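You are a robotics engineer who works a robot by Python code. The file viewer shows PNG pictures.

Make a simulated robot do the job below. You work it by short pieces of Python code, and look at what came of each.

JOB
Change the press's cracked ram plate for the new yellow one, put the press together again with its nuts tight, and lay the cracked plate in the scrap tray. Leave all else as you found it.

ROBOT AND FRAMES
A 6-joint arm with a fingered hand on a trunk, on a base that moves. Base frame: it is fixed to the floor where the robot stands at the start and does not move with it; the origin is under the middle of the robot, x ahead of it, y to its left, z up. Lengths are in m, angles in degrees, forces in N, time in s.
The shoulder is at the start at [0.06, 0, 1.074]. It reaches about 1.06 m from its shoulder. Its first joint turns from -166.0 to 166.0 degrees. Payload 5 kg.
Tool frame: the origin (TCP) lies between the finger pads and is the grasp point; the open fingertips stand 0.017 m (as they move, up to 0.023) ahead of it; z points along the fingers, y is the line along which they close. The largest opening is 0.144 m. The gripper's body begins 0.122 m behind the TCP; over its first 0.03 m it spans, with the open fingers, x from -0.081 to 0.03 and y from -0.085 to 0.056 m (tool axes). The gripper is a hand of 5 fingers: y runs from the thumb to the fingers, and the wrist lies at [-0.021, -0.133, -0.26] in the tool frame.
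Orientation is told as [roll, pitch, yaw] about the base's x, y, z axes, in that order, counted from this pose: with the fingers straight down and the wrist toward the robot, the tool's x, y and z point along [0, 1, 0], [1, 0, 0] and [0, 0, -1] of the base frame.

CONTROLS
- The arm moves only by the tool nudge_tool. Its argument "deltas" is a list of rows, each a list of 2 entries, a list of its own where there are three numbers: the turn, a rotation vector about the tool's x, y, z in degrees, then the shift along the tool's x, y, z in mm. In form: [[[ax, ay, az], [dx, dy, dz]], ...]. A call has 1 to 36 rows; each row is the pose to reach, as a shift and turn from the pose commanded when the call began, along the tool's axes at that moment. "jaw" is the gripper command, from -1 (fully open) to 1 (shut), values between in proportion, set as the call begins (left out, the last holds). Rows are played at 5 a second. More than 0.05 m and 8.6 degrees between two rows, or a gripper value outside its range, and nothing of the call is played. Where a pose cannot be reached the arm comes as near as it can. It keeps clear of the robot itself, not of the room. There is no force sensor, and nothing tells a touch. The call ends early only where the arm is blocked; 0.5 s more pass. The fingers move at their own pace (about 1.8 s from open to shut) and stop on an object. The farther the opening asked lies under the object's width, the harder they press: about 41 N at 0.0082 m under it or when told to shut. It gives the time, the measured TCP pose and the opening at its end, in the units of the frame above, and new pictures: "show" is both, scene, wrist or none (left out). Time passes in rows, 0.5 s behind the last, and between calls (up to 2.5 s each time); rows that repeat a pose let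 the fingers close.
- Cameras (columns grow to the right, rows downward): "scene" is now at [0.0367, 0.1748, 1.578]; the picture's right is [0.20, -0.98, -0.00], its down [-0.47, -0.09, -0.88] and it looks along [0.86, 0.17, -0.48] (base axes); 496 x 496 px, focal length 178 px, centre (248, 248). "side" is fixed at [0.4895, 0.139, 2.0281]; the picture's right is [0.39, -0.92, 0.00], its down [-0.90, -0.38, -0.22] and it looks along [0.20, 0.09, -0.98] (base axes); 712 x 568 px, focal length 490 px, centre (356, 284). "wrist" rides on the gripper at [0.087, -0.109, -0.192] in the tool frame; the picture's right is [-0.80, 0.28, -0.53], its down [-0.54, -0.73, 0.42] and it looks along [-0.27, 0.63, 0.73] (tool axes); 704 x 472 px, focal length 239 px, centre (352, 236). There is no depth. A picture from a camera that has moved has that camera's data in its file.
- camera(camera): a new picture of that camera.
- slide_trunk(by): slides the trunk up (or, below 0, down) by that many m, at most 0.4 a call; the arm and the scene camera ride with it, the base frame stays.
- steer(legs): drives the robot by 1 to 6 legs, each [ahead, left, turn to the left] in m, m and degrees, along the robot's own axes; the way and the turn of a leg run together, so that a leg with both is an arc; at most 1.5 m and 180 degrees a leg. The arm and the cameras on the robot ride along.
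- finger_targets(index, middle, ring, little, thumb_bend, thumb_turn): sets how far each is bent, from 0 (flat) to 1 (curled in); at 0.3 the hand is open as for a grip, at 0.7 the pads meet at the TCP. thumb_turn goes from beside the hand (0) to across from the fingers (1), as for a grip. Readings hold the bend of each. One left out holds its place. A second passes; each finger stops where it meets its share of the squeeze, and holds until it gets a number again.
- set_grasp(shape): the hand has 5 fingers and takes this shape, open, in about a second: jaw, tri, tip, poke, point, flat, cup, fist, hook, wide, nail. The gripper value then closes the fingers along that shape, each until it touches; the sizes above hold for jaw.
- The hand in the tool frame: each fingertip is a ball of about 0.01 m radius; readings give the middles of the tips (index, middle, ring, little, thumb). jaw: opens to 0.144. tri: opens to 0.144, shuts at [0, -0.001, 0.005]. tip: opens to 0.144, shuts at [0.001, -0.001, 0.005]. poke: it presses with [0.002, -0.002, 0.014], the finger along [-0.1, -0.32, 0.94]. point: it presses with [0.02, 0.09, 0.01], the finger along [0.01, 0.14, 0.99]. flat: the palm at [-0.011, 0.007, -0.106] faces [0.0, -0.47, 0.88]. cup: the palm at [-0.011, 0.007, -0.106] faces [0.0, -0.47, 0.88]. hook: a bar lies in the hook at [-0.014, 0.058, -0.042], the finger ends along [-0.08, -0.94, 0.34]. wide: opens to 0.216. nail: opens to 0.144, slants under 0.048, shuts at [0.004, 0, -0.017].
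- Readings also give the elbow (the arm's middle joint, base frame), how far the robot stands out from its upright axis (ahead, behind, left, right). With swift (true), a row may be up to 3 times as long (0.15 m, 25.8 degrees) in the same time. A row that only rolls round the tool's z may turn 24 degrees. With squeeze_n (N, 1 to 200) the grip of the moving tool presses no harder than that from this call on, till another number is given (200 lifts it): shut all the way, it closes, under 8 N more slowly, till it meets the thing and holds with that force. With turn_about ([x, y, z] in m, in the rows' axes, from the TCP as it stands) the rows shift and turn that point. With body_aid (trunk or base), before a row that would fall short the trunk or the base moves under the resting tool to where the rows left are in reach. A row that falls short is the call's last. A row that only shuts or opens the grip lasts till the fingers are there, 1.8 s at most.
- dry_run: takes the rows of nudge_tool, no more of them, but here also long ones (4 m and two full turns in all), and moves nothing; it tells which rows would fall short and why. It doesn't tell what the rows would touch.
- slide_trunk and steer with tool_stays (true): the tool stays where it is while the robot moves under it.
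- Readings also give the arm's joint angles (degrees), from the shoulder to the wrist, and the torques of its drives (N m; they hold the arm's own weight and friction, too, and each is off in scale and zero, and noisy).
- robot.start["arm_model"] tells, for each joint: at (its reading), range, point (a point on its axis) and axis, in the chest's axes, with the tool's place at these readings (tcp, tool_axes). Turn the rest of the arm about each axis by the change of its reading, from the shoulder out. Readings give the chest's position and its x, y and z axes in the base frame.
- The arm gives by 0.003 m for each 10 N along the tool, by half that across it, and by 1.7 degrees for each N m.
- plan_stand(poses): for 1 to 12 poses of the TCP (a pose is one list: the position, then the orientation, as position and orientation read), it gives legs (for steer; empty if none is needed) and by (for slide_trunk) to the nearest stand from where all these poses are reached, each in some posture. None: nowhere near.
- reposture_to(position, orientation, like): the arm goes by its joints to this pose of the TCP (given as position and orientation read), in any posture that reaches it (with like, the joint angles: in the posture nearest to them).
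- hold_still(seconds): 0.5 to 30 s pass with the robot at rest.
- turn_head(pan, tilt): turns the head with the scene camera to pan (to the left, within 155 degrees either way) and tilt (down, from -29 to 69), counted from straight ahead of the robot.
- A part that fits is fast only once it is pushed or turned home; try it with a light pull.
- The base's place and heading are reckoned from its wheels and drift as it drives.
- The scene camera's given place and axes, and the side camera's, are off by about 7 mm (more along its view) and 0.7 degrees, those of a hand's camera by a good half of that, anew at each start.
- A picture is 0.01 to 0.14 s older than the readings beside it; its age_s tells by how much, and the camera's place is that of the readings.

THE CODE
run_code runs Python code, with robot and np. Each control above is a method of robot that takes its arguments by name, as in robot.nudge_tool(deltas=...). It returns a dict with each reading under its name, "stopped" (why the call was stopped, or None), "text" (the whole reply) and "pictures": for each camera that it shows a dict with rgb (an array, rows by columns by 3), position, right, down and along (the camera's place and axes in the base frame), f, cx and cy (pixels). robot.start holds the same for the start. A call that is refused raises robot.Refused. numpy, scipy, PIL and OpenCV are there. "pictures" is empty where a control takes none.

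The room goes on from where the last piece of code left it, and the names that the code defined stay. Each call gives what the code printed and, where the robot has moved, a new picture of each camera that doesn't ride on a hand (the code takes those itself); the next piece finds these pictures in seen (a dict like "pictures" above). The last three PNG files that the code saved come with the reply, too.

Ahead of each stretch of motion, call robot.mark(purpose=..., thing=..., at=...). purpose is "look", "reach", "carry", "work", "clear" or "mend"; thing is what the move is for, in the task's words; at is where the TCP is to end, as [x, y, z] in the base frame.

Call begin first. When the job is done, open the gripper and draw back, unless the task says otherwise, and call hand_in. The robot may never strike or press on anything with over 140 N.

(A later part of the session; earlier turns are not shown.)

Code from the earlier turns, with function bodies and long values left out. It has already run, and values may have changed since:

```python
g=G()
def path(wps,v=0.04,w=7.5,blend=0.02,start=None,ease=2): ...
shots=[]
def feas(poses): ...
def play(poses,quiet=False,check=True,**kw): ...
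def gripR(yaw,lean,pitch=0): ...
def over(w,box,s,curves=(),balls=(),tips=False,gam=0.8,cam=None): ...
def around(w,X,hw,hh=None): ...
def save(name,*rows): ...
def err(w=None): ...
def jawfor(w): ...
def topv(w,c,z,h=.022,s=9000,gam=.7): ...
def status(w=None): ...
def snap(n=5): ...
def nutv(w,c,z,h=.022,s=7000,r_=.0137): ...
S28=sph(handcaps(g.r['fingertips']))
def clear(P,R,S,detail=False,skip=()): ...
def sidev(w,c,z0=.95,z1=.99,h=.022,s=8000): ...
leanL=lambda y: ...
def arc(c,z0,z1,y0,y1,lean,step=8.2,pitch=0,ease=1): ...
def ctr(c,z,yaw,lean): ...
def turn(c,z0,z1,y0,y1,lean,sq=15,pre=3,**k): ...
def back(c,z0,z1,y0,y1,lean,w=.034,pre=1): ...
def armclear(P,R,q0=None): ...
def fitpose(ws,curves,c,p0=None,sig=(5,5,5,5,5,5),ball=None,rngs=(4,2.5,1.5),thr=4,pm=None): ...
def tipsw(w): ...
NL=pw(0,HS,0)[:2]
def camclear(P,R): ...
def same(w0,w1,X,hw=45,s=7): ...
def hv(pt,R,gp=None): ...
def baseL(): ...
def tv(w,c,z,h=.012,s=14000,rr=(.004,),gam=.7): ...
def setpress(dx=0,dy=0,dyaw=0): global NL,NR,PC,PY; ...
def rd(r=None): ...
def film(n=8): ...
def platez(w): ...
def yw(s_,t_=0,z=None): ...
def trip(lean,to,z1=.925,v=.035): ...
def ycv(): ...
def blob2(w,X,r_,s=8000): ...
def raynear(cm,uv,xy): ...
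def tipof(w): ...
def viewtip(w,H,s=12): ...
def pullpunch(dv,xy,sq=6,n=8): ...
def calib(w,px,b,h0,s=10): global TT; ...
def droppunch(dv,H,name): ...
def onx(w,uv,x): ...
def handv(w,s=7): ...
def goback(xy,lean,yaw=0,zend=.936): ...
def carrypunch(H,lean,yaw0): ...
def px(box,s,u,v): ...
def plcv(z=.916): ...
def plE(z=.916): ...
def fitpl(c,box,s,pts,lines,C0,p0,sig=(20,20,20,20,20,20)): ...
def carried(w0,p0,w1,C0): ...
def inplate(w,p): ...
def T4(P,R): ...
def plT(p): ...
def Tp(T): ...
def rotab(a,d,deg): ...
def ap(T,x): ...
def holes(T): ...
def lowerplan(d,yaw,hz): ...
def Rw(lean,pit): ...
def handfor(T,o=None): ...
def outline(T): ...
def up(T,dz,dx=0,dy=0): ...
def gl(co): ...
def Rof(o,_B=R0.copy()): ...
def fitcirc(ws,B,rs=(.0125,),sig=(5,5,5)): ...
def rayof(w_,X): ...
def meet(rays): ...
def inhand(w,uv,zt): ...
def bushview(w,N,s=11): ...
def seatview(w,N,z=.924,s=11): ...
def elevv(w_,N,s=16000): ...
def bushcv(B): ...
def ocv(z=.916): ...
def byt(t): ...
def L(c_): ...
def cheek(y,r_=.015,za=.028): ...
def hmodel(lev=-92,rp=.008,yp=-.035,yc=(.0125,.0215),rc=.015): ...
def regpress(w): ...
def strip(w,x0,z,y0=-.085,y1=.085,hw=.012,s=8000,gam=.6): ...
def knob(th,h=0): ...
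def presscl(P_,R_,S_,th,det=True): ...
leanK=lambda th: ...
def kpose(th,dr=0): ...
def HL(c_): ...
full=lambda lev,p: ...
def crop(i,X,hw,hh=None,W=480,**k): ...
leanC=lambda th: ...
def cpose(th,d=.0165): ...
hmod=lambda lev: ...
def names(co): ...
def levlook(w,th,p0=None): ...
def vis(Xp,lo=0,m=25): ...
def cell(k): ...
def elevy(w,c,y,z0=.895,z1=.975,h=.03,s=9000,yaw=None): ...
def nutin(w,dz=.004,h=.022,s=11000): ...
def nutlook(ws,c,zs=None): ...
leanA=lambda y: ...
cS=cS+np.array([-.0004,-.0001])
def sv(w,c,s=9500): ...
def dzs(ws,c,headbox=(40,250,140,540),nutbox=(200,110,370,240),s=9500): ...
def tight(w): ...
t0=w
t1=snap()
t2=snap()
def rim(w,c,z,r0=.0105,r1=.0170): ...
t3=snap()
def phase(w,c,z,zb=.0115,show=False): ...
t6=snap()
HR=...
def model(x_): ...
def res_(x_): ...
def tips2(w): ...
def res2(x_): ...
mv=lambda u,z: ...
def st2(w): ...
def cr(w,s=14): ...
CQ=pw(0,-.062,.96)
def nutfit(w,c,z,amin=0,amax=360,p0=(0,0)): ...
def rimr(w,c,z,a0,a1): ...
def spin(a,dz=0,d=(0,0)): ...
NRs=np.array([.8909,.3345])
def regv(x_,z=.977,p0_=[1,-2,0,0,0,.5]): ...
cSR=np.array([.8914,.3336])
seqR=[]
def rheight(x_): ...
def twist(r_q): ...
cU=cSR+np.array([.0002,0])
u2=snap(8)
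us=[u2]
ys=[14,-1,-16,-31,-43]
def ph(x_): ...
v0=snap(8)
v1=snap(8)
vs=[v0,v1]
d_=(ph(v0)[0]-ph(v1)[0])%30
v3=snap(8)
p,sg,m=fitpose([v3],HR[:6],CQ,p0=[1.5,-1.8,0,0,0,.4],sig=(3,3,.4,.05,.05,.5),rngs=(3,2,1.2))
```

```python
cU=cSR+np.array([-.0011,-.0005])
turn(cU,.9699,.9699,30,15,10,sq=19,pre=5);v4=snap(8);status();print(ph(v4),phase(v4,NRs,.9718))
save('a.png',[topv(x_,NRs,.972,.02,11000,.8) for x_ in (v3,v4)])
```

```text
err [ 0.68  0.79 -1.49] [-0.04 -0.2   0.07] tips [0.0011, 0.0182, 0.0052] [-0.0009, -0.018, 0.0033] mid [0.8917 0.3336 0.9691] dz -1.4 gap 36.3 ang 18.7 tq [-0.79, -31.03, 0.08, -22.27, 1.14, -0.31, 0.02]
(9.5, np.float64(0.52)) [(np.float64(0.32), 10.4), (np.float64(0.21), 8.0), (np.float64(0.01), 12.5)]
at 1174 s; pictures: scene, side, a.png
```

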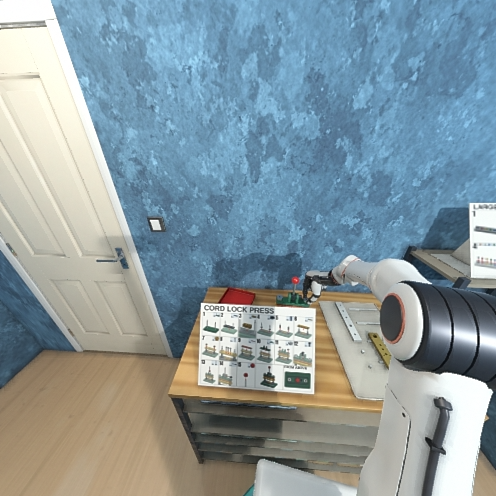

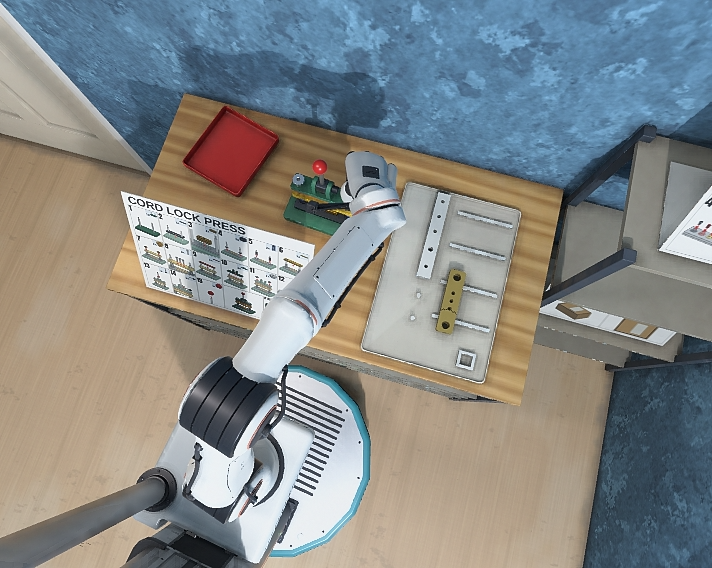

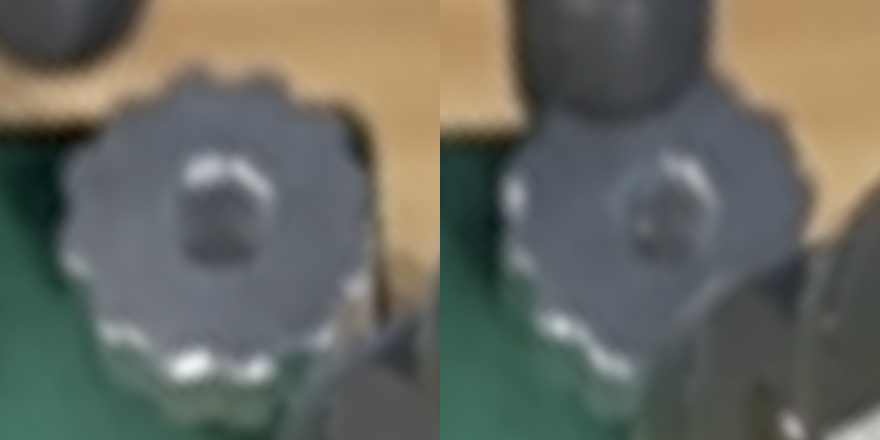

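```python
turn(cU+[-.0003,.0005],.9699,.9699,15,5,10,sq=24,pre=2);v5=snap(8);status();print(ph(v5),phase(v5,NRs,.9718))
save('a.png',[topv(x_,NRs,.972,.02,11000,.8) for x_ in (v3,v4,v5)])
```

```text
err [ 0.23  1.06 -1.84] [0.09 0.23 0.17] tips [0.0011, 0.0182, 0.0052] [-0.003, -0.0173, 0.0029] mid [0.8914 0.3332 0.9687] dz -1.7 gap 35.8 ang 12.3 tq [0.42, -31.17, -0.73, -22.33, 0.9, -0.74, -0.06]
(1.2, np.float64(0.44)) [(np.float64(0.25), 1.4), (np.float64(0.16), 2.4), (np.float64(0.13), -3.5)]
at 1176 s; pictures: scene, side, a.png
```

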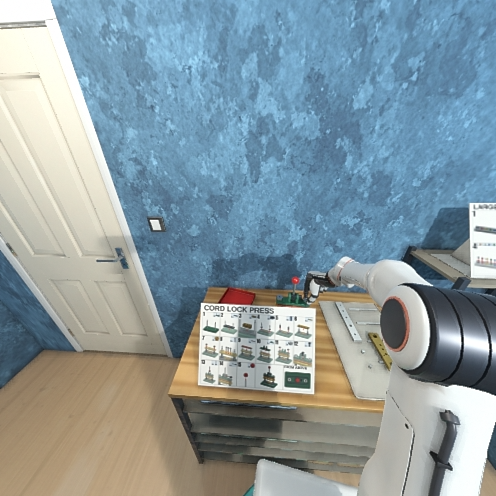

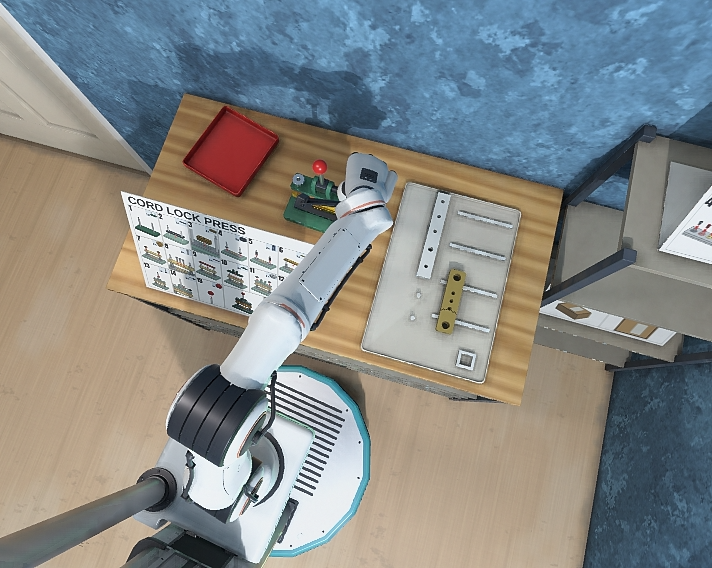

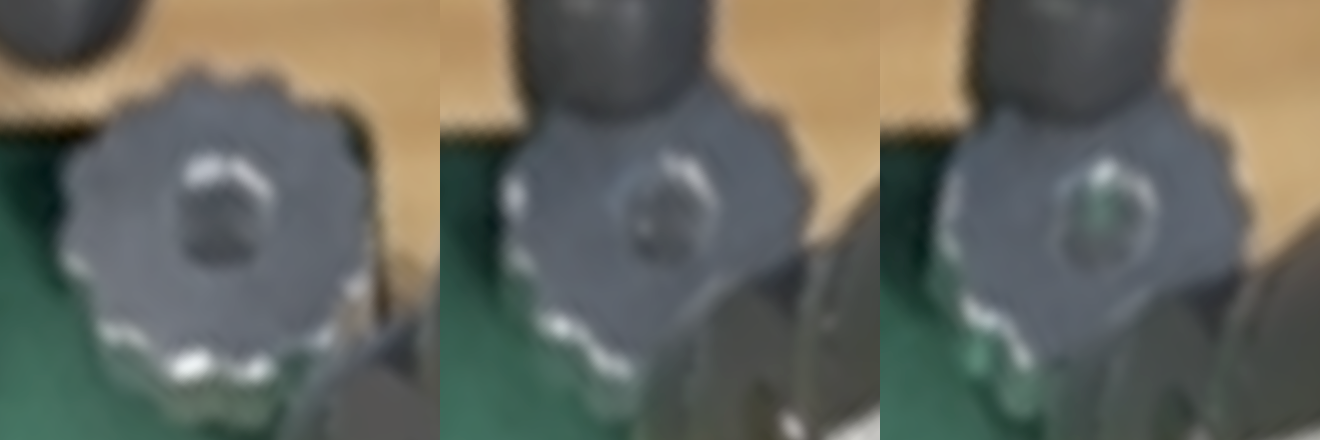

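```python
cU2=cU+[-.0003,.0008];vs=[v5];ys=[5,-7,-19,-31,-43];pp=ph(v5)[0]
for y0_,y1_ in zip(ys[:-1],ys[1:]):
    play(arc(cU2,.9699,.9699,y0_,y1_,10),quiet=True,check=False);x_=snap(8);vs.append(x_);pn_=ph(x_)
    print(y1_,'twist %.1f gap %.1f'%twist(g.r),err(x_)[0],pn_,'moved %.0f'%((pp-pn_[0]+8)%30-8),g.r['joint torques'],phase(x_,NRs,.9718));pp=pn_[0]
    if twist(g.r)[0]>7.5 or twist(g.r)[1]<32 or abs(err(x_)[0][1])>3.5: break
save('a.png',[topv(x_,NRs,.972,.02,9500,.8) for x_ in vs])
```

```text
-7 twist 4.1 gap 35.8 [ 0.52  0.97 -2.11] (-8.9, np.float64(0.58)) moved 10 [0.55, -32.66, -1.11, -23.67, 0.73, -1.66, 0.09] [(np.float64(0.25), -10.7), (np.float64(0.33), -6.9), (np.float64(0.13), -12.5)]
-19 twist 4.7 gap 36.8 [ 0.62  0.84 -1.87] (10.3, np.float64(0.49)) moved 11 [0.17, -31.21, -0.44, -23.59, 0.03, -2.03, 0.08] [(np.float64(0.12), 10.7), (np.float64(0.4), 11.3), (np.float64(0.19), 1.5)]
-31 twist 2.9 gap 36.5 [ 0.37  0.43 -1.94] (-5.5, np.float64(0.19)) moved 16 [0.94, -30.51, 0.18, -24.11, -0.55, -1.88, -0.08] [(np.float64(0.08), -6.1), (np.float64(0.15), 0.4), (np.float64(0.29), -10.8)]
-43 twist 3.3 gap 36.6 [ 0.72  0.45 -2.01] (-14.4, np.float64(0.34)) moved 9 [0.55, -31.14, -0.69, -25.18, -1.02, -1.39, -0.06] [(np.float64(0.28), 14.7), (np.float64(0.16), -8.5), (np.float64(0.2), 8.6)]
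at 1180 s; pictures: scene, side, a.png
```

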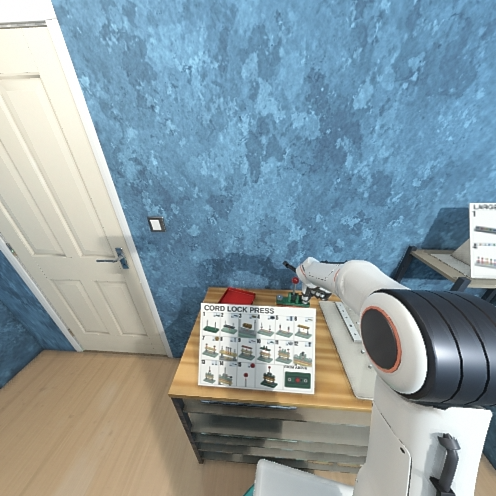

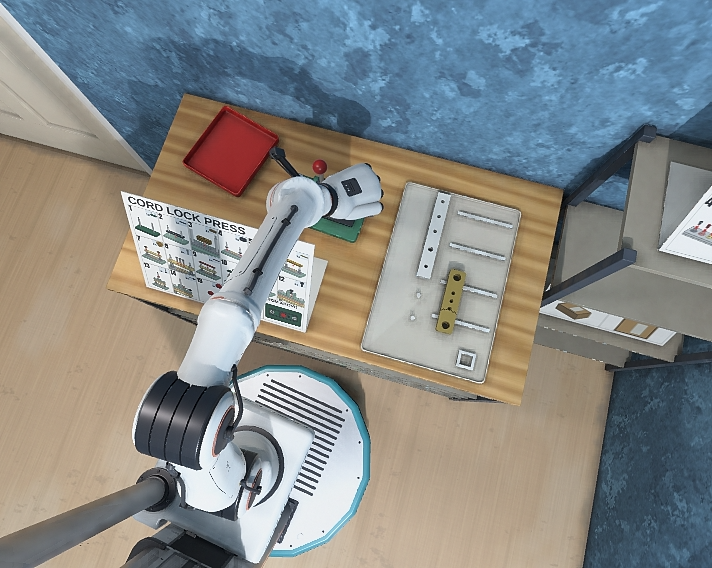

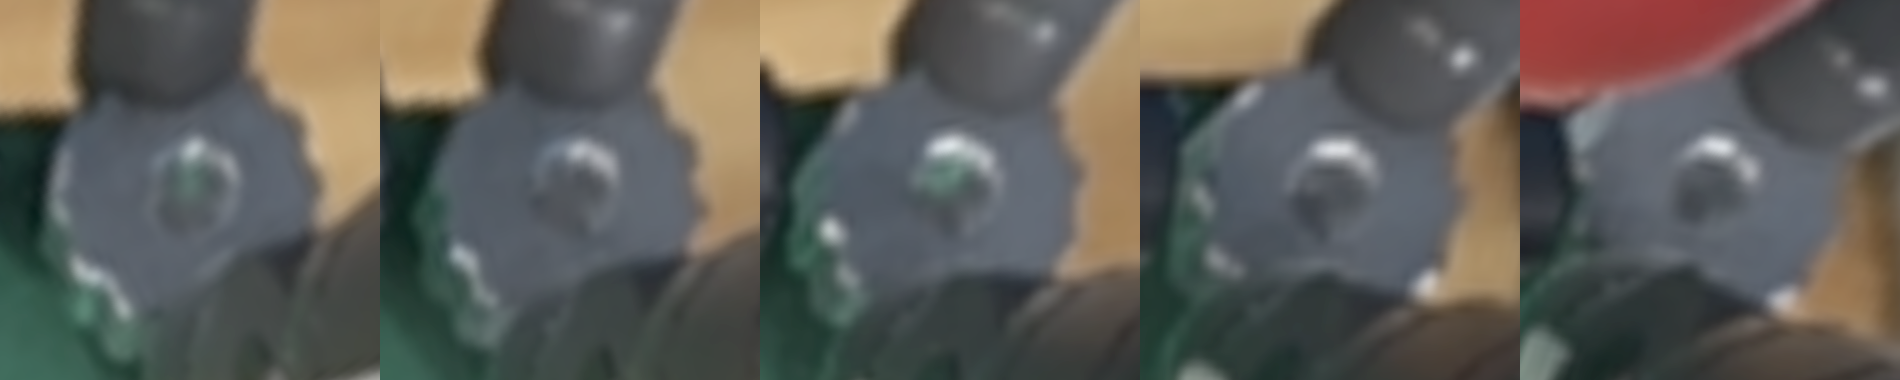

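```python
def stroke(c,z,ys,lean,sq,phf,cn,pre=4):
    play([ctr(c,z,ys[0],lean)]*pre,jaw=1,squeeze_n=sq,quiet=True,check=False);x_=snap(6);out=[x_];pp=phf(x_)
    print(ys[0],'twist %.1f gap %.1f'%twist(g.r),err(x_)[0],pp,g.r['joint torques']);pp=pp[0];still=0
    for y0_,y1_ in zip(ys[:-1],ys[1:]):
        play(arc(c,z,z,y0_,y1_,lean),quiet=True,check=False);x_=snap(6);out.append(x_);pn_=phf(x_);mv_=(pp-pn_[0]+8)%30-8
        print(y1_,'twist %.1f gap %.1f'%twist(g.r),err(x_)[0],err(x_)[1],pn_,'moved %.0f'%mv_,g.r['joint torques']);pp=pn_[0]
        still=still+1 if mv_<5 else 0
        if still>=1 or twist(g.r)[0]>8 or twist(g.r)[1]<32 or abs(err(x_)[0][1])>3.8: break
    save('a.png',[topv(x_,cn,.972,.02,8000,.8) for x_ in out]);return out
back(cSR,.9699,.9699,-43,44,10,w=.035,pre=3);w=snap(8);print(rheight(w)[0],ph(w),tipsw(w).mean(0)[:2]-NRs)
vs=stroke(cSR+[-.0002,-.0002],.9699,[44,29,14,-1,-16,-31,-43],10,18,ph,NRs)
```

```text
0.973 (14.6, np.float64(0.76)) [ 0.0005 -0.0008]
44 twist -0.4 gap 43.9 [ 0.14  1.81 -1.7 ] (-13.3, np.float64(0.42)) [-0.92, -38.53, -0.47, -23.02, 2.45, 1.14, 0.11]
29 twist 1.1 gap 44.2 [-0.08  1.11 -1.77] [ 0.33  0.4  -0.07] (6.9, np.float64(0.44)) moved 10 [-0.5, -35.96, -0.65, -23.57, 1.94, 0.25, -0.05]
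14 twist 1.2 gap 43.8 [ 0.58  0.23 -2.16] [0.35 0.31 0.1 ] (-10.9, np.float64(0.3)) moved 18 [-1.6, -35.08, -0.07, -25.87, 1.66, -0.49, 0.14]
-1 twist 0.4 gap 43.0 [-0.06 -0.02 -2.08] [-0.1   0.19  0.1 ] (4.8, np.float64(0.71)) moved 14 [-0.41, -34.28, 0.28, -26.29, 1.31, -1.27, 0.23]
-16 twist 0.4 gap 43.0 [-0.53  0.06 -2.3 ] [0.03 0.26 0.18] (-9.0, np.float64(0.55)) moved 14 [-1.51, -32.37, -0.16, -24.91, 0.61, -2.27, 0.18]
-31 twist 0.8 gap 38.8 [-1.07 -0.34 -2.46] [0.03 0.17 0.08] (6.6, np.float64(0.33)) moved 14 [-1.84, -31.62, -0.07, -27.82, 0.02, -2.69, 0.09]
-43 twist -0.1 gap 40.6 [-1.4  -0.34 -2.31] [ 0.2   0.44 -0.04] (-6.8, np.float64(0.39)) moved 13 [-1.96, -31.69, -0.83, -27.75, -0.59, -2.36, 0.25]
at 1191 s; pictures: scene, side
```

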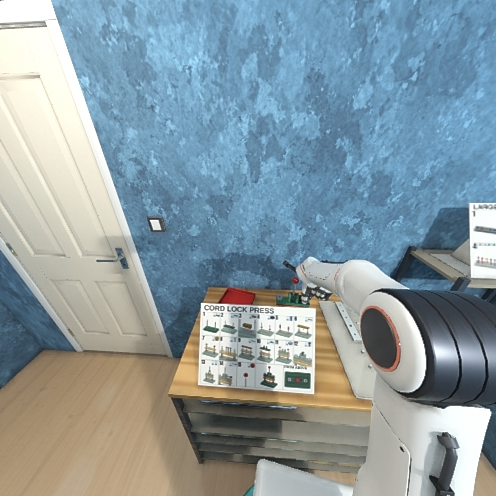

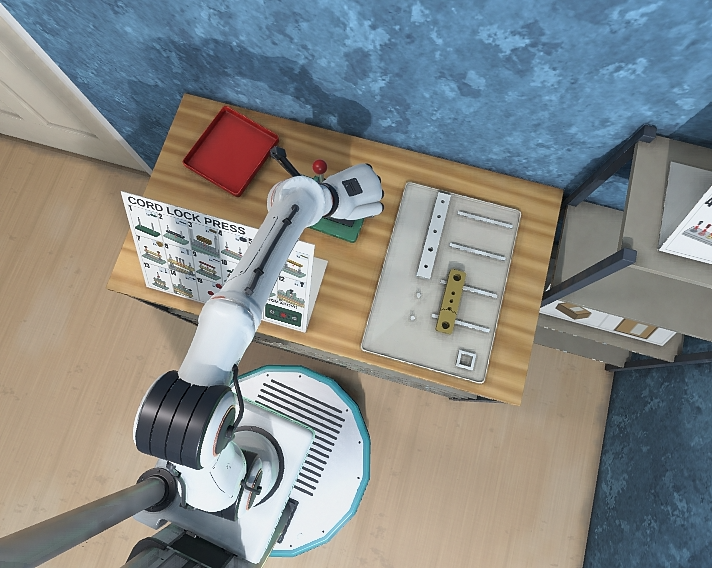

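```python
def stroke(c,z,ys,lean,sq,phf,cn,pre=4):
    play([ctr(c,z,ys[0],lean)]*pre,jaw=1,squeeze_n=sq,quiet=True,check=False);x_=snap(6);out=[x_];pp=phf(x_)
    print(ys[0],'twist %.1f gap %.1f'%twist(g.r),err(x_)[0],pp,g.r['joint torques']);pp=pp[0];ok=True
    for y0_,y1_ in zip(ys[:-1],ys[1:]):
        play(arc(c,z,z,y0_,y1_,lean),quiet=True,check=False);x_=snap(6);out.append(x_);pn_=phf(x_);lag=((y0_-y1_)-(pp-pn_[0])+15)%30-15
        print(y1_,'twist %.1f gap %.1f'%twist(g.r),err(x_)[0],err(x_)[1],pn_,'lag %.0f'%lag,g.r['joint torques']);pp=pn_[0]
        if abs(lag)>7.5 or twist(g.r)[0]>8 or twist(g.r)[1]<32 or abs(err(x_)[0][1])>3.8: ok=False;break
    save('a.png',[topv(x_,cn,.972,.02,9000,.8) for x_ in out[-5:]]);return out,ok
cV=cSR+[-.0004,.0003]
for k in range(2):
    back(cV,.9699,.9699,-43,44,10,w=.035,pre=3);w=snap(8);seqR.append(w);print(rheight(w)[0],ph(w),tipsw(w).mean(0)[:2]-NRs)
    vs,ok=stroke(cV,.9699,[44,-1,-43],10,18,ph,NRs)
    if not ok: break
```

```text
0.9721 (-7.8, np.float64(0.48)) [-0.0004  0.0002]
44 twist 5.3 gap 36.0 [-0.47  2.15 -1.08] (-14.4, np.float64(0.42)) [1.7, -34.76, -0.25, -21.28, 1.57, -0.31, -0.18]
-1 twist 6.0 gap 36.1 [ 0.47  0.97 -0.82] [0.08 0.17 0.08] (-2.9, np.float64(0.34)) lag -4 [0.63, -28.34, -0.35, -21.42, 0.07, -1.38, -0.2]
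-43 twist 4.1 gap 34.6 [ 1.4   0.89 -1.44] [ 0.11 -0.07 -0.15] (-9.1, np.float64(0.16)) lag 6 [0.37, -28.88, -0.73, -20.36, -0.54, -0.74, -0.13]
0.9721 (13.6, np.float64(0.7)) [ 0.0004 -0.0003]
44 twist 2.2 gap 37.9 [ 0.45  0.51 -1.86] (-12.7, np.float64(0.64)) [0.46, -38.87, -0.77, -21.52, 2.06, 1.16, 0.02]
-1 twist 2.4 gap 36.4 [ 0.01 -1.12 -2.44] [ 0.02  0.33 -0.01] (9.1, np.float64(0.44)) lag 7 [-1.95, -31.9, -0.74, -24.38, 1.46, -0.67, 0.14]
-43 twist 5.9 gap 35.8 [-0.63 -1.56 -2.27] [0.05 0.01 0.21] (6.4, np.float64(0.34)) lag 9 [-2.4, -30.08, -0.55, -25.28, -0.19, -2.13, 0.22]
at 1211 s; pictures: scene, side, a.png
```

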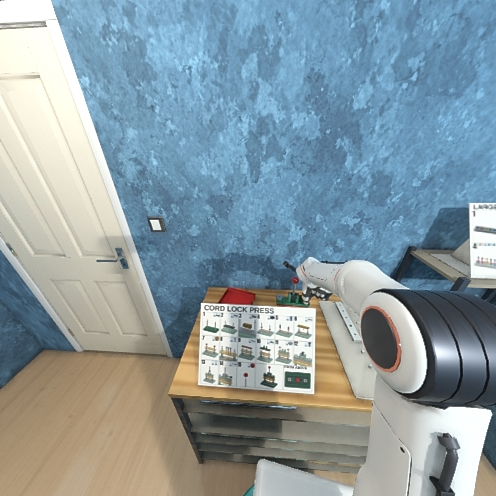

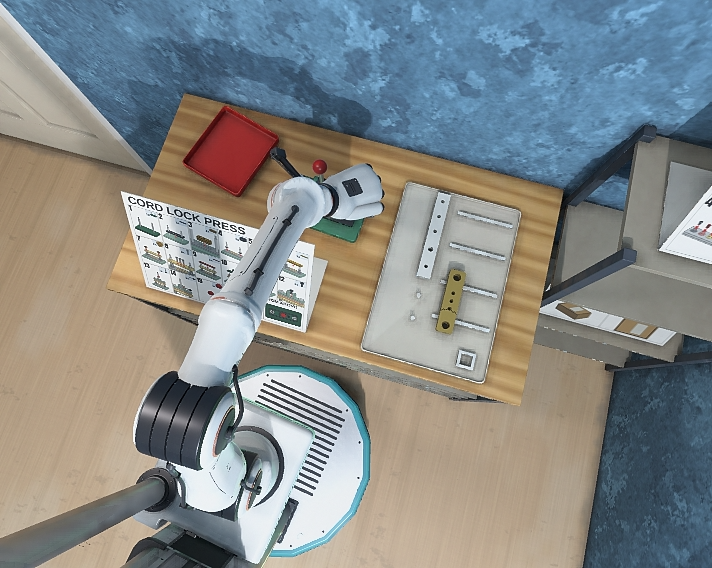

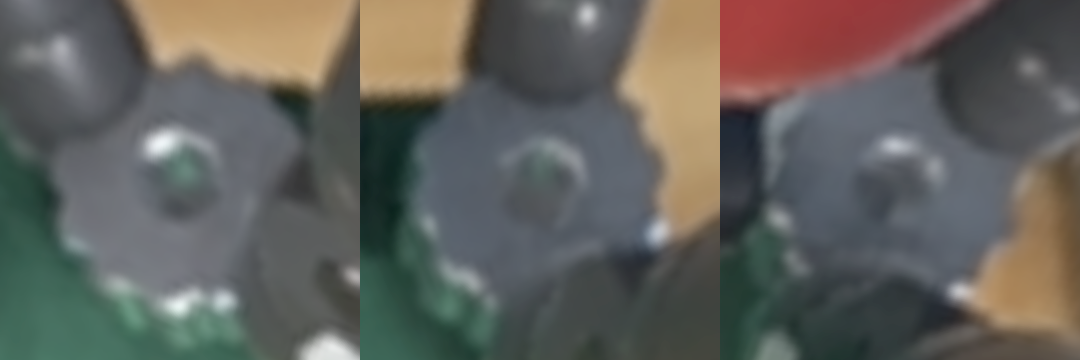

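```python
back(cV,.9699,.9701,-43,44,10,w=.035,pre=3);w=snap(8);seqR.append(w);print(rheight(w)[0],ph(w),tipsw(w).mean(0)[:2]-NRs)
vs,ok=stroke(cV,.9701,[44,31,18,5,-8],10,16,ph,NRs)
```

```text
0.9713 (7.1, np.float64(1.06)) [0.0008 0.0008]
44 twist 0.6 gap 41.4 [-0.17  1.23 -1.92] (8.0, np.float64(0.48)) [0.79, -39.09, -0.14, -24.0, 2.18, 0.73, 0.02]
31 twist 2.5 gap 42.9 [ 0.01  1.57 -2.06] [-0.09  0.25  0.05] (3.6, np.float64(0.38)) lag 9 [1.73, -37.41, -0.54, -24.42, 1.54, -0.56, 0.01]
at 1218 s; pictures: scene, side, a.png
```

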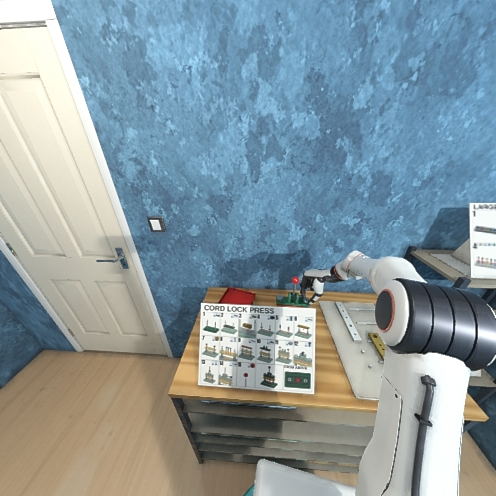

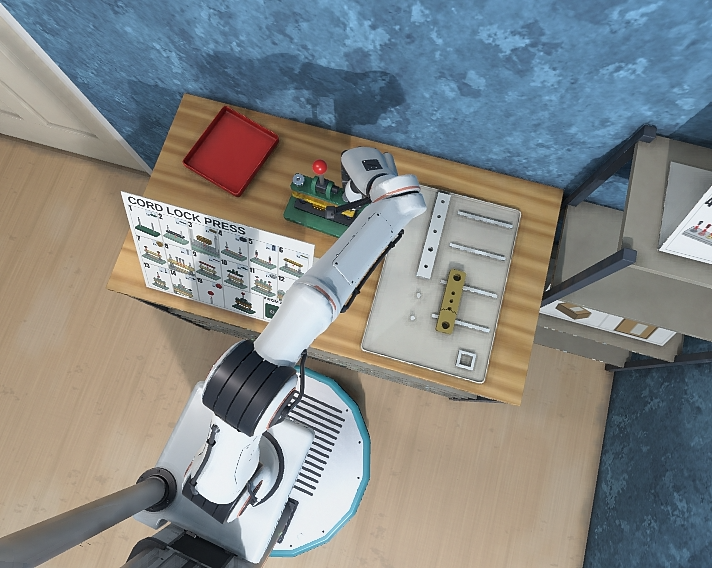

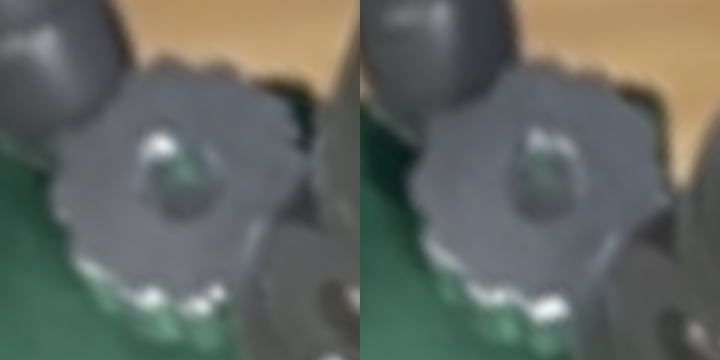

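```python
def steps(c,z,ys,lean,sq,phf,cn,prev,pre=1):
    out=[prev];pp=phf(prev)[0];still=0
    for i,(y0_,y1_) in enumerate(zip(ys[:-1],ys[1:])):
        if i==0: turn(c,z,z,y0_,y1_,lean,sq=sq,pre=pre)
        else: play(arc(c,z,z,y0_,y1_,lean),quiet=True,check=False)
        x_=snap(8);out.append(x_);pn_=phf(x_);mv_=(pp-pn_[0]+8)%30-8;pp=pn_[0]
        print(y1_,'twist %.1f gap %.1f'%twist(g.r),err(x_)[0],err(x_)[1],pn_,'moved %.0f'%mv_,g.r['joint torques'])
        still=still+1 if mv_<3.5 else 0
        if still>=2 or twist(g.r)[0]>8 or twist(g.r)[1]<32 or abs(err(x_)[0][1])>3.8: break
    save('a.png',[topv(x_,cn,.972,.02,9000,.8) for x_ in out[-5:]]);return out
vs=steps(cV,.9700,[31,18,5,-8,-21],10,22,ph,NRs,vs[-1])
```

```text
18 twist 4.3 gap 39.0 [ 0.87 -0.89 -2.32] [0.2  0.37 0.08] (1.5, np.float64(0.04)) moved 2 [-1.0, -35.29, -0.49, -22.39, 1.8, 0.26, 0.24]
5 twist 4.9 gap 37.7 [ 1.25 -1.69 -2.34] [0.16 0.24 0.4 ] (-1.2, np.float64(0.17)) moved 3 [-2.48, -34.16, -0.05, -24.12, 1.92, -0.18, 0.36]
at 1220 s; pictures: scene, side, a.png
```

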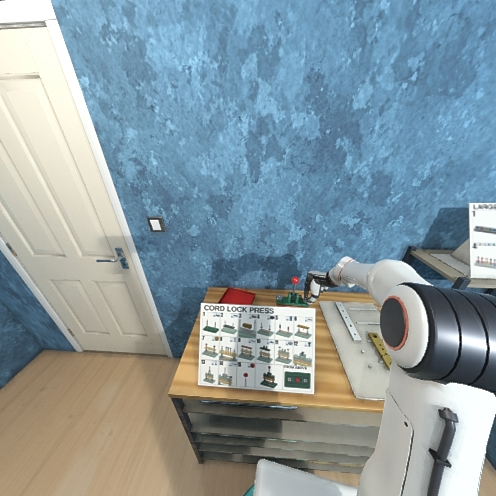

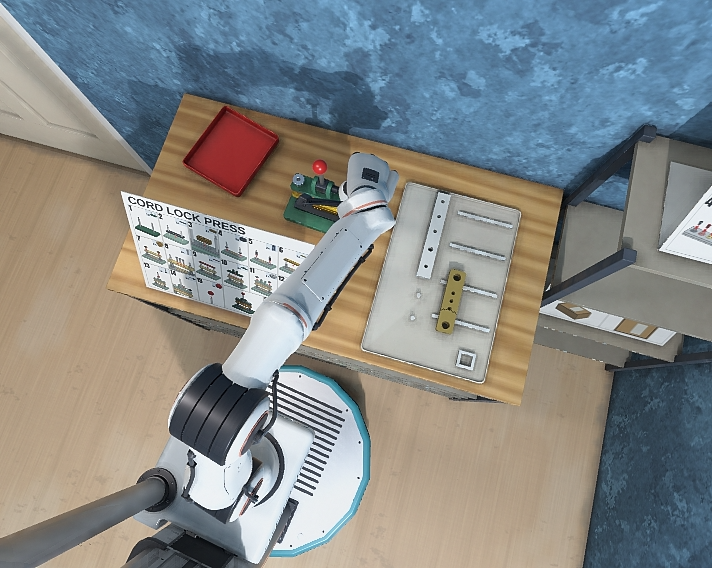

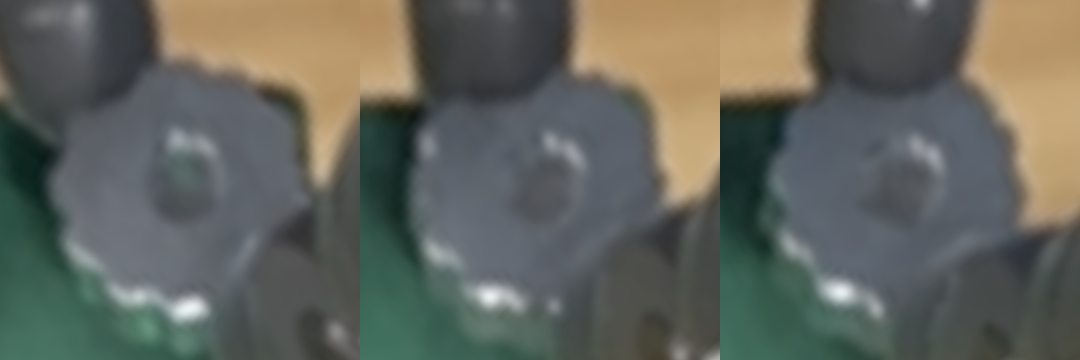

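```python
rows=[];xs=[seqR[-1]]+[shots[-4]]+vs
for x_ in xs:
    c_n=nutfit(x_,NRs,.9716);o,ims=phase(x_,c_n,.9716,show=True);print(((c_n-NRs)*1000).round(1),o);rows.append(ims)
save('a.png',*rows,[topv(x_,NRs,.9716,.018,15000,.8) for x_ in vs])
```

```text
[0.  0.6] [(np.float64(0.38), 5.7), (np.float64(0.47), 8.6), (np.float64(0.33), 8.1)]
[0.2 0.6] [(np.float64(0.16), 11.9), (np.float64(0.38), 10.0), (np.float64(0.21), 3.2)]
[-0.4  0.5] [(np.float64(0.12), 2.6), (np.float64(0.19), 2.4), (np.float64(0.13), -2.8)]
[-1.   1.1] [(np.float64(0.21), 14.3), (np.float64(0.25), -2.7), (np.float64(0.15), -0.5)]
[-0.8  1.1] [(np.float64(0.2), -3.3), (np.float64(0.06), -8.2), (np.float64(0.22), -7.7)]
at 1220 s; pictures: a.png
```

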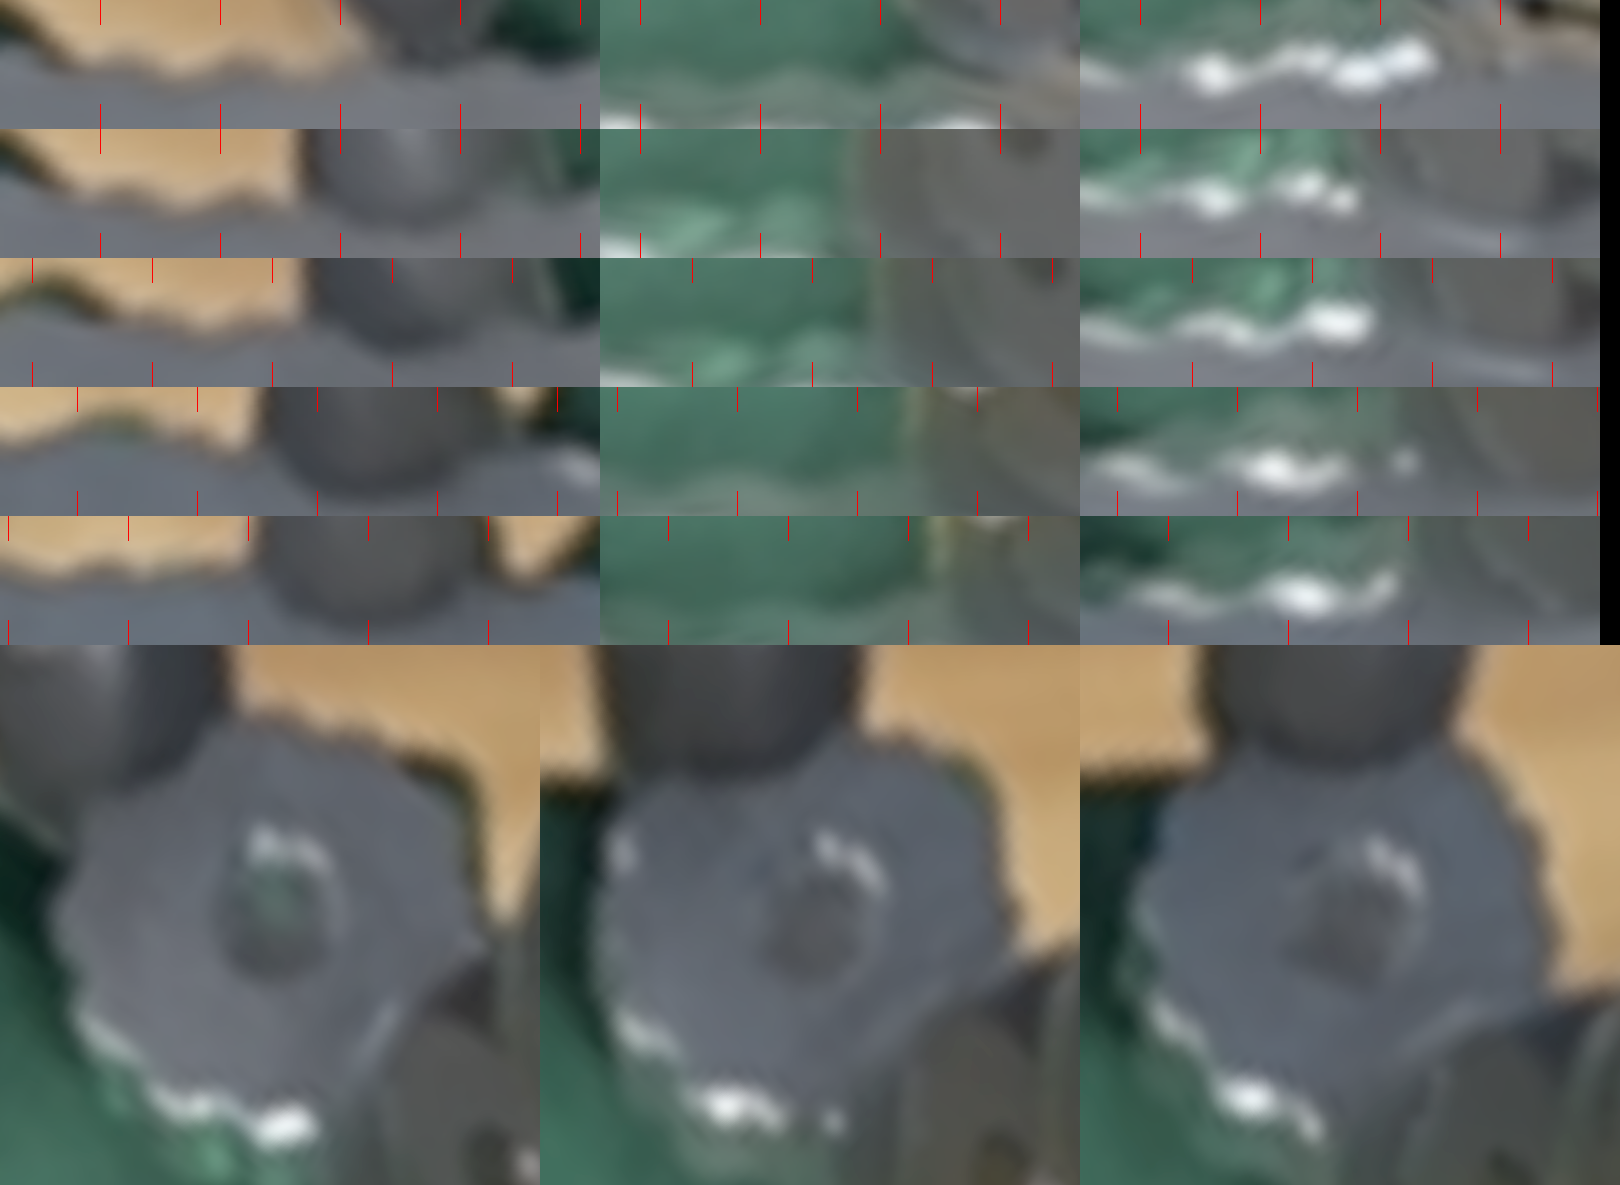

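```python
back(cV,.9700,.9701,5,44,10,w=.035,pre=3);o1=snap(8);print(rheight(o1)[0],ph(o1),tipsw(o1).mean(0)[:2]-NRs)
cW=cV-(tipsw(o1).mean(0)[:2]-nutfit(o1,NRs,.9716))*.5
turn(cW,.9700,.9700,44,22,10,sq=25,pre=4);x1=snap(8);print('twist %.1f gap %.1f'%twist(g.r),err(x1)[0],err(x1)[1],ph(x1),g.r['joint torques'])
save('a.png',[topv(x_,NRs,.9716,.018,13000,.8) for x_ in (seqR[-1],o1,x1)])
```

```text
0.9708 (-5.4, np.float64(0.55)) [0.0011 0.0012]
twist 4.7 gap 39.2 [-0.47  2.33 -2.15] [0.24 0.27 0.26] (-3.3, np.float64(0.56)) [3.12, -35.55, -0.48, -24.63, 1.12, -1.39, -0.07]
at 1226 s; pictures: scene, side, a.png
```

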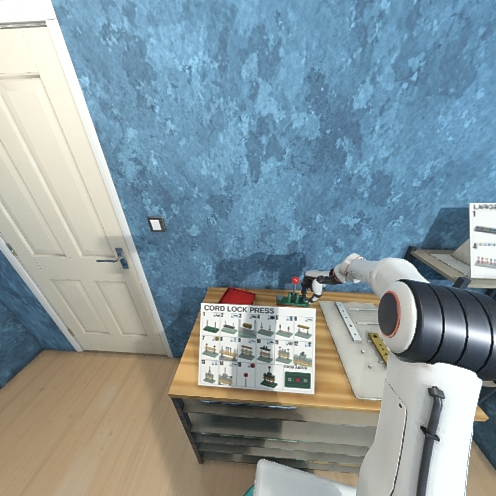

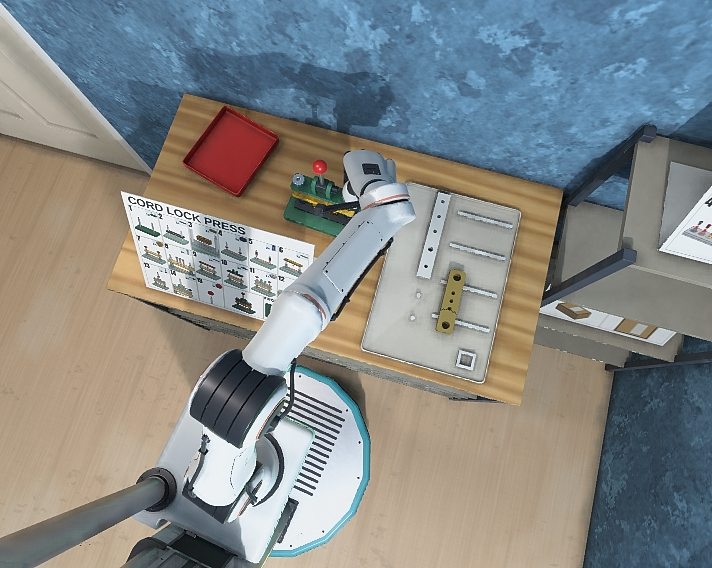

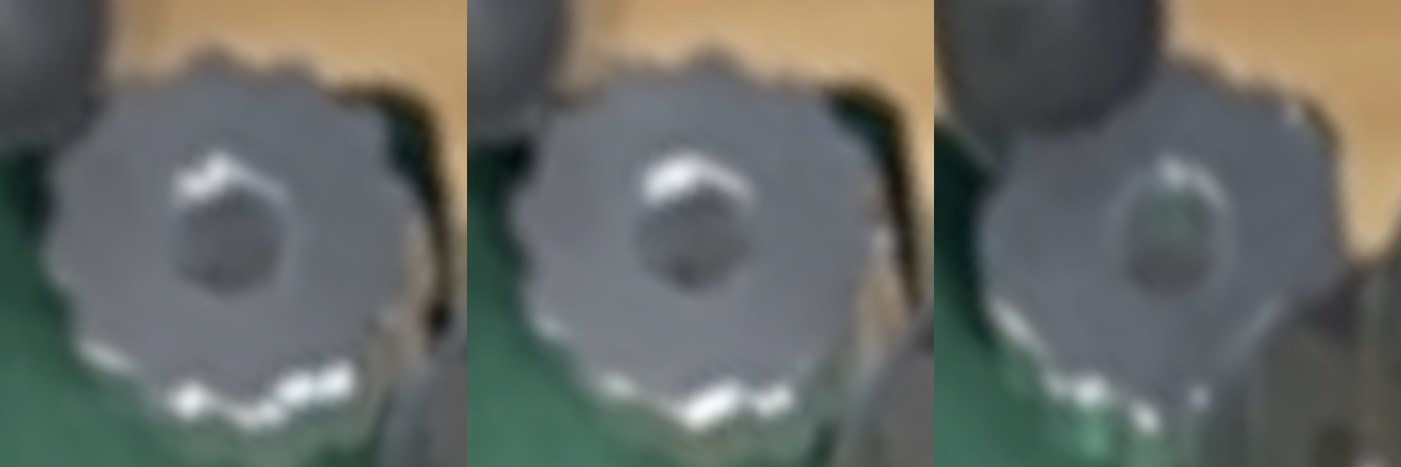

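```python
play(arc(cW+[0,-.0004],.9700,.9700,22,9,10),quiet=True,check=False);x2=snap(8);print('twist %.1f gap %.1f'%twist(g.r),err(x2)[0],err(x2)[1],ph(x2),g.r['joint torques'])
for x_ in (o1,x1,x2): print(phase(x_,nutfit(x_,NRs,.9716),.9716))
save('a.png',[topv(x_,NRs,.9716,.018,13000,.8) for x_ in (o1,x1,x2)])
```

```text
twist 1.7 gap 37.7 [ 1.83 -2.79 -2.12] [0.37 0.19 0.05] (-8.7, np.float64(0.6)) [-2.81, -34.04, 0.23, -23.86, 1.77, -0.11, 0.22]
[(np.float64(0.24), -6.2), (np.float64(0.31), -5.4), (np.float64(0.27), -5.1)]
[(np.float64(0.2), -3.8), (np.float64(0.23), -3.4), (np.float64(0.21), -5.4)]
[(np.float64(0.19), -8.6), (np.float64(0.36), -3.2), (np.float64(0.2), -13.4)]
at 1227 s; pictures: scene, side, a.png
```

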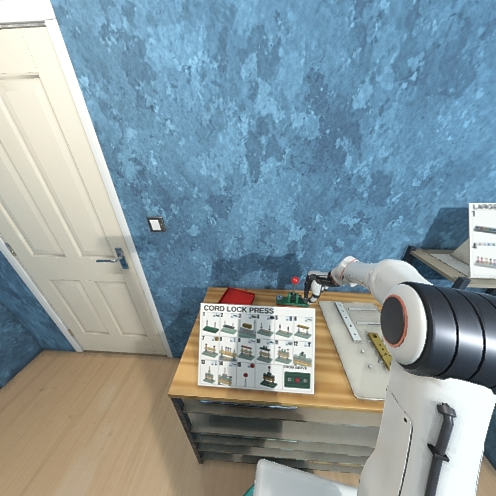

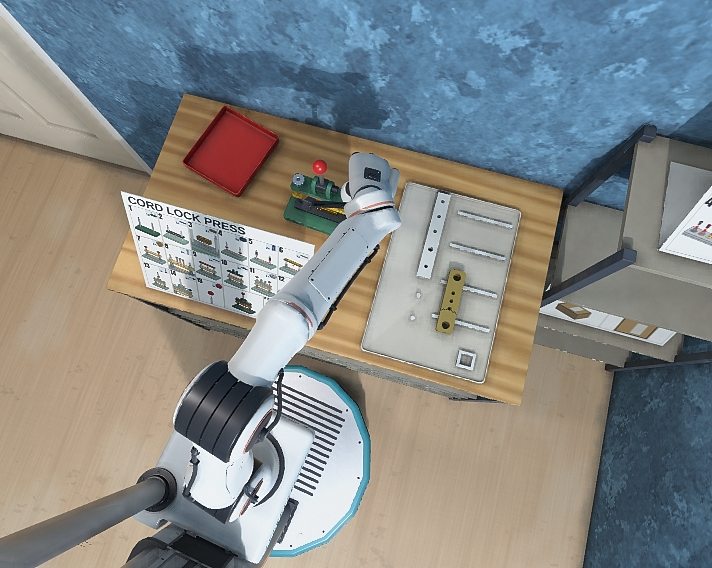

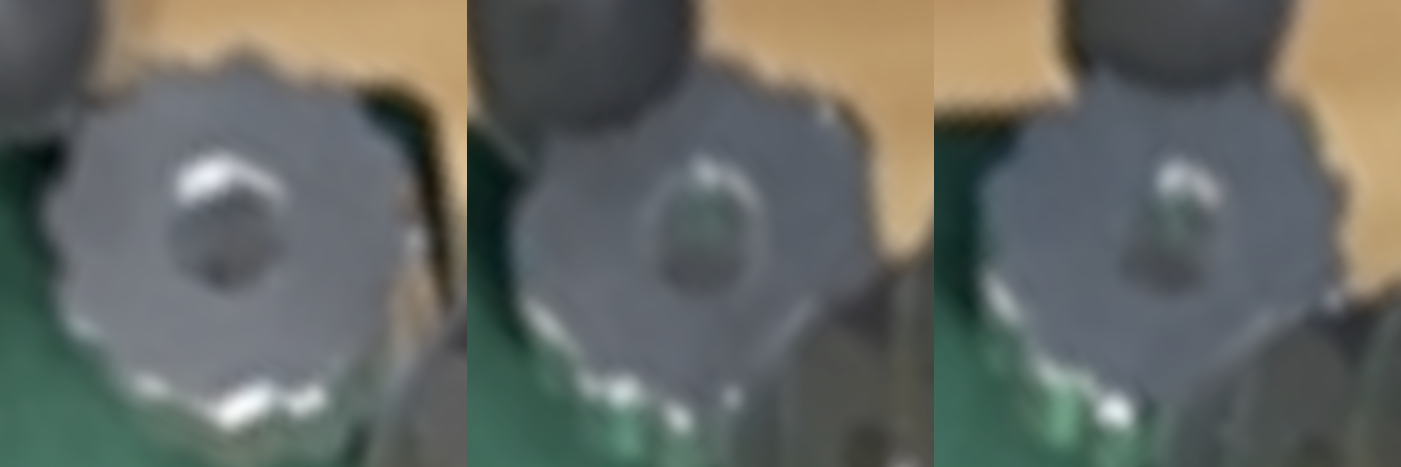

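```python
p0=ctr(cW,.9705,9,10)
cL2=cS+np.array([.0004,.0003])
ps=[p0]*3+path([ctr(cW+[0,-.004],1.0,11,10),ctr(cW+[0,-.012],1.10,16,6),(np.array([.888,.395,1.145]),gripR(26,-8)),ctr(NL+[0,.018],1.10,36,-19.5),ctr(cL2+[0,.003],1.0,40,-19.5),ctr(cL2,.9700,40,leanL)],start=p0,v=.04,blend=.02)
q=g.r['joint angles']
for P_,R_ in ps[2:]:
    a=armclear(P_,R_,q);q=a[1];print(np.round(P_,3),clear(P_,R_,S28,True,('table',))[:2],a[0],camclear(P_,R_),np.round(q))
print(feas(ps)[0])
```

```text
[0.891 0.332 0.975] (0.0259, 'pin') 0.122 0.107 [  7.  19.   0. 101.  28.  38. -53.]
[0.891 0.331 0.988] (0.0241, 'pin') 0.134 0.118 [  7.  18.   0. 100.  26.  40. -53.]
[0.891 0.328 1.013] (0.0296, 'pin') 0.158 0.139 [  7.  17.   0.  97.  23.  44. -53.]
[0.891 0.325 1.05 ] (0.0508, 'ball') 0.191 0.172 [  7.  15.   0.  94.  18.  49. -52.]
[0.891 0.322 1.087] (0.0472, 'ball') 0.226 0.206 [  7.  14.   0.  90.  14.  55. -53.]
[0.89  0.336 1.113] (0.0406, 'ball') 0.245 0.226 [  5.  13.   0.  88.   9.  57. -52.]
[0.889 0.366 1.129] (0.0323, 'ball') 0.253 0.232 [ -0.  11.   0.  87.   3.  55. -49.]
[0.888 0.397 1.14 ] (0.0394, 'ball') 0.261 0.233 [ -5.  10.   0.  87.  -2.  54. -47.]
[0.886 0.43  1.128] (0.029, 'ball') 0.246 0.209 [-10.   9.   0.  90.  -6.  49. -44.]
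[0.884 0.463 1.112] (0.0352, 'ball') 0.226 0.182 [-15.   9.   0.  93. -10.  43. -41.]
[0.883 0.475 1.085] (0.0368, 'ball') 0.197 0.149 [-16.  10.   0.  96.  -9.  38. -41.]
[0.883 0.469 1.048] (0.0364, 'ball') 0.16 0.113 [-15.  11.   0. 100.  -4.  32. -44.]
[0.883 0.464 1.012] (0.0165, 'cheek') 0.124 0.076 [-14.  13.   0. 103.   2.  27. -49.]
[0.883 0.461 0.987] (0.0117, 'cheek') 0.1 0.052 [-14.  14.   0. 105.   6.  23. -52.]
[0.883 0.46  0.975] (0.0105, 'cheek') 0.088 0.039 [-14.  15.   0. 106.   7.  21. -53.]
True
at 1227 s; pictures: scene, side
```

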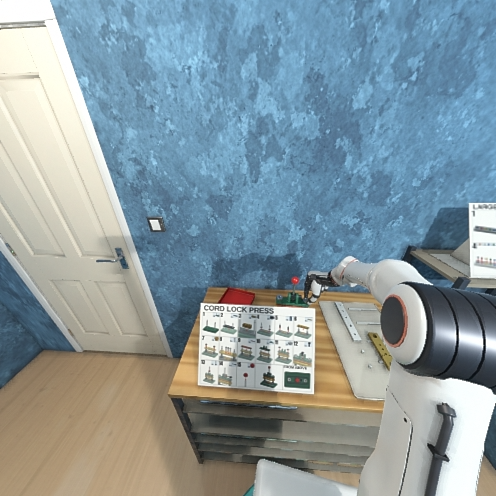

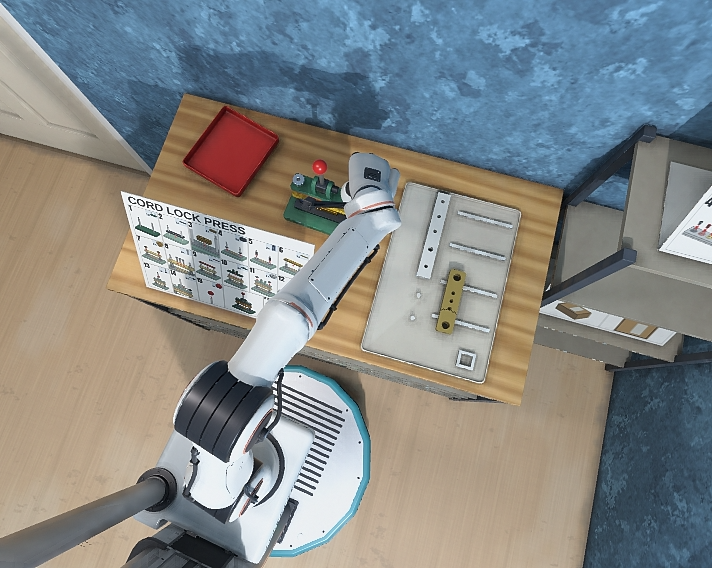

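```python
robot.mark(purpose="reach",thing="left nut",at=[float(NL[0]),float(NL[1]),.975])
r=play(ps,jaw=jawfor(.036));l0=snap(8);status()
NLs=nutfit(l0,NL,.9715);print((NLs-NL)*1000,(tipsw(l0).mean(0)[:2]-NLs)*1000)
def phL(x_):
    o=phase(x_,nutfit(x_,NL+[.0003,-.0003],.9715),.9715);zc=sum(a_*np.exp(12j*np.radians(p_))*wt for (a_,p_),wt in zip(o,(1,1,.5)));return round(float(np.degrees(np.angle(zc))/12),1),round(float(abs(zc)),2)
print(phL(l0),phase(l0,NLs,.9715),[phL(x_) for x_ in (t0,t1,t2,t3,t6)])
save('a.png',[nutv(l0,NL,.9715,s=11000),sidev(l0,NL,.945,.99,.022,11000),over(l0,around(l0,np.r_[NL,.968],40),6,tips=True)])
```

```text
t 1231.7 pos [0.8836 0.4595 0.9729] ori [-19.8, 0.2, 43.2] w 0.0382 err mm [ 0.3 -0.2 -2. ] deg [-0.4 -0.1  0. ] stop None
err [ 1.27  1.09 -3.24] [-0.26  0.01 -0.03] tips [0.0001, 0.0285, 0.005] [0.0, -0.0295, 0.0035] mid [0.8851 0.4594 0.9676] dz -1.6 gap 58.0 ang 39.6 tq [0.67, -32.16, -0.49, -24.44, 0.47, -2.0, 0.03]
[ 1.4488 -0.4776] [0.744  0.7195]
(14.2, 0.72) [(np.float64(0.31), 13.7), (np.float64(0.23), -14.0), (np.float64(0.41), 13.0)] [(-5.9, 0.57), (-3.1, 0.13), (-8.4, 0.45), (-8.6, 0.14), (11.2, 0.55)]
at 1232 s; pictures: scene, side, a.png
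```

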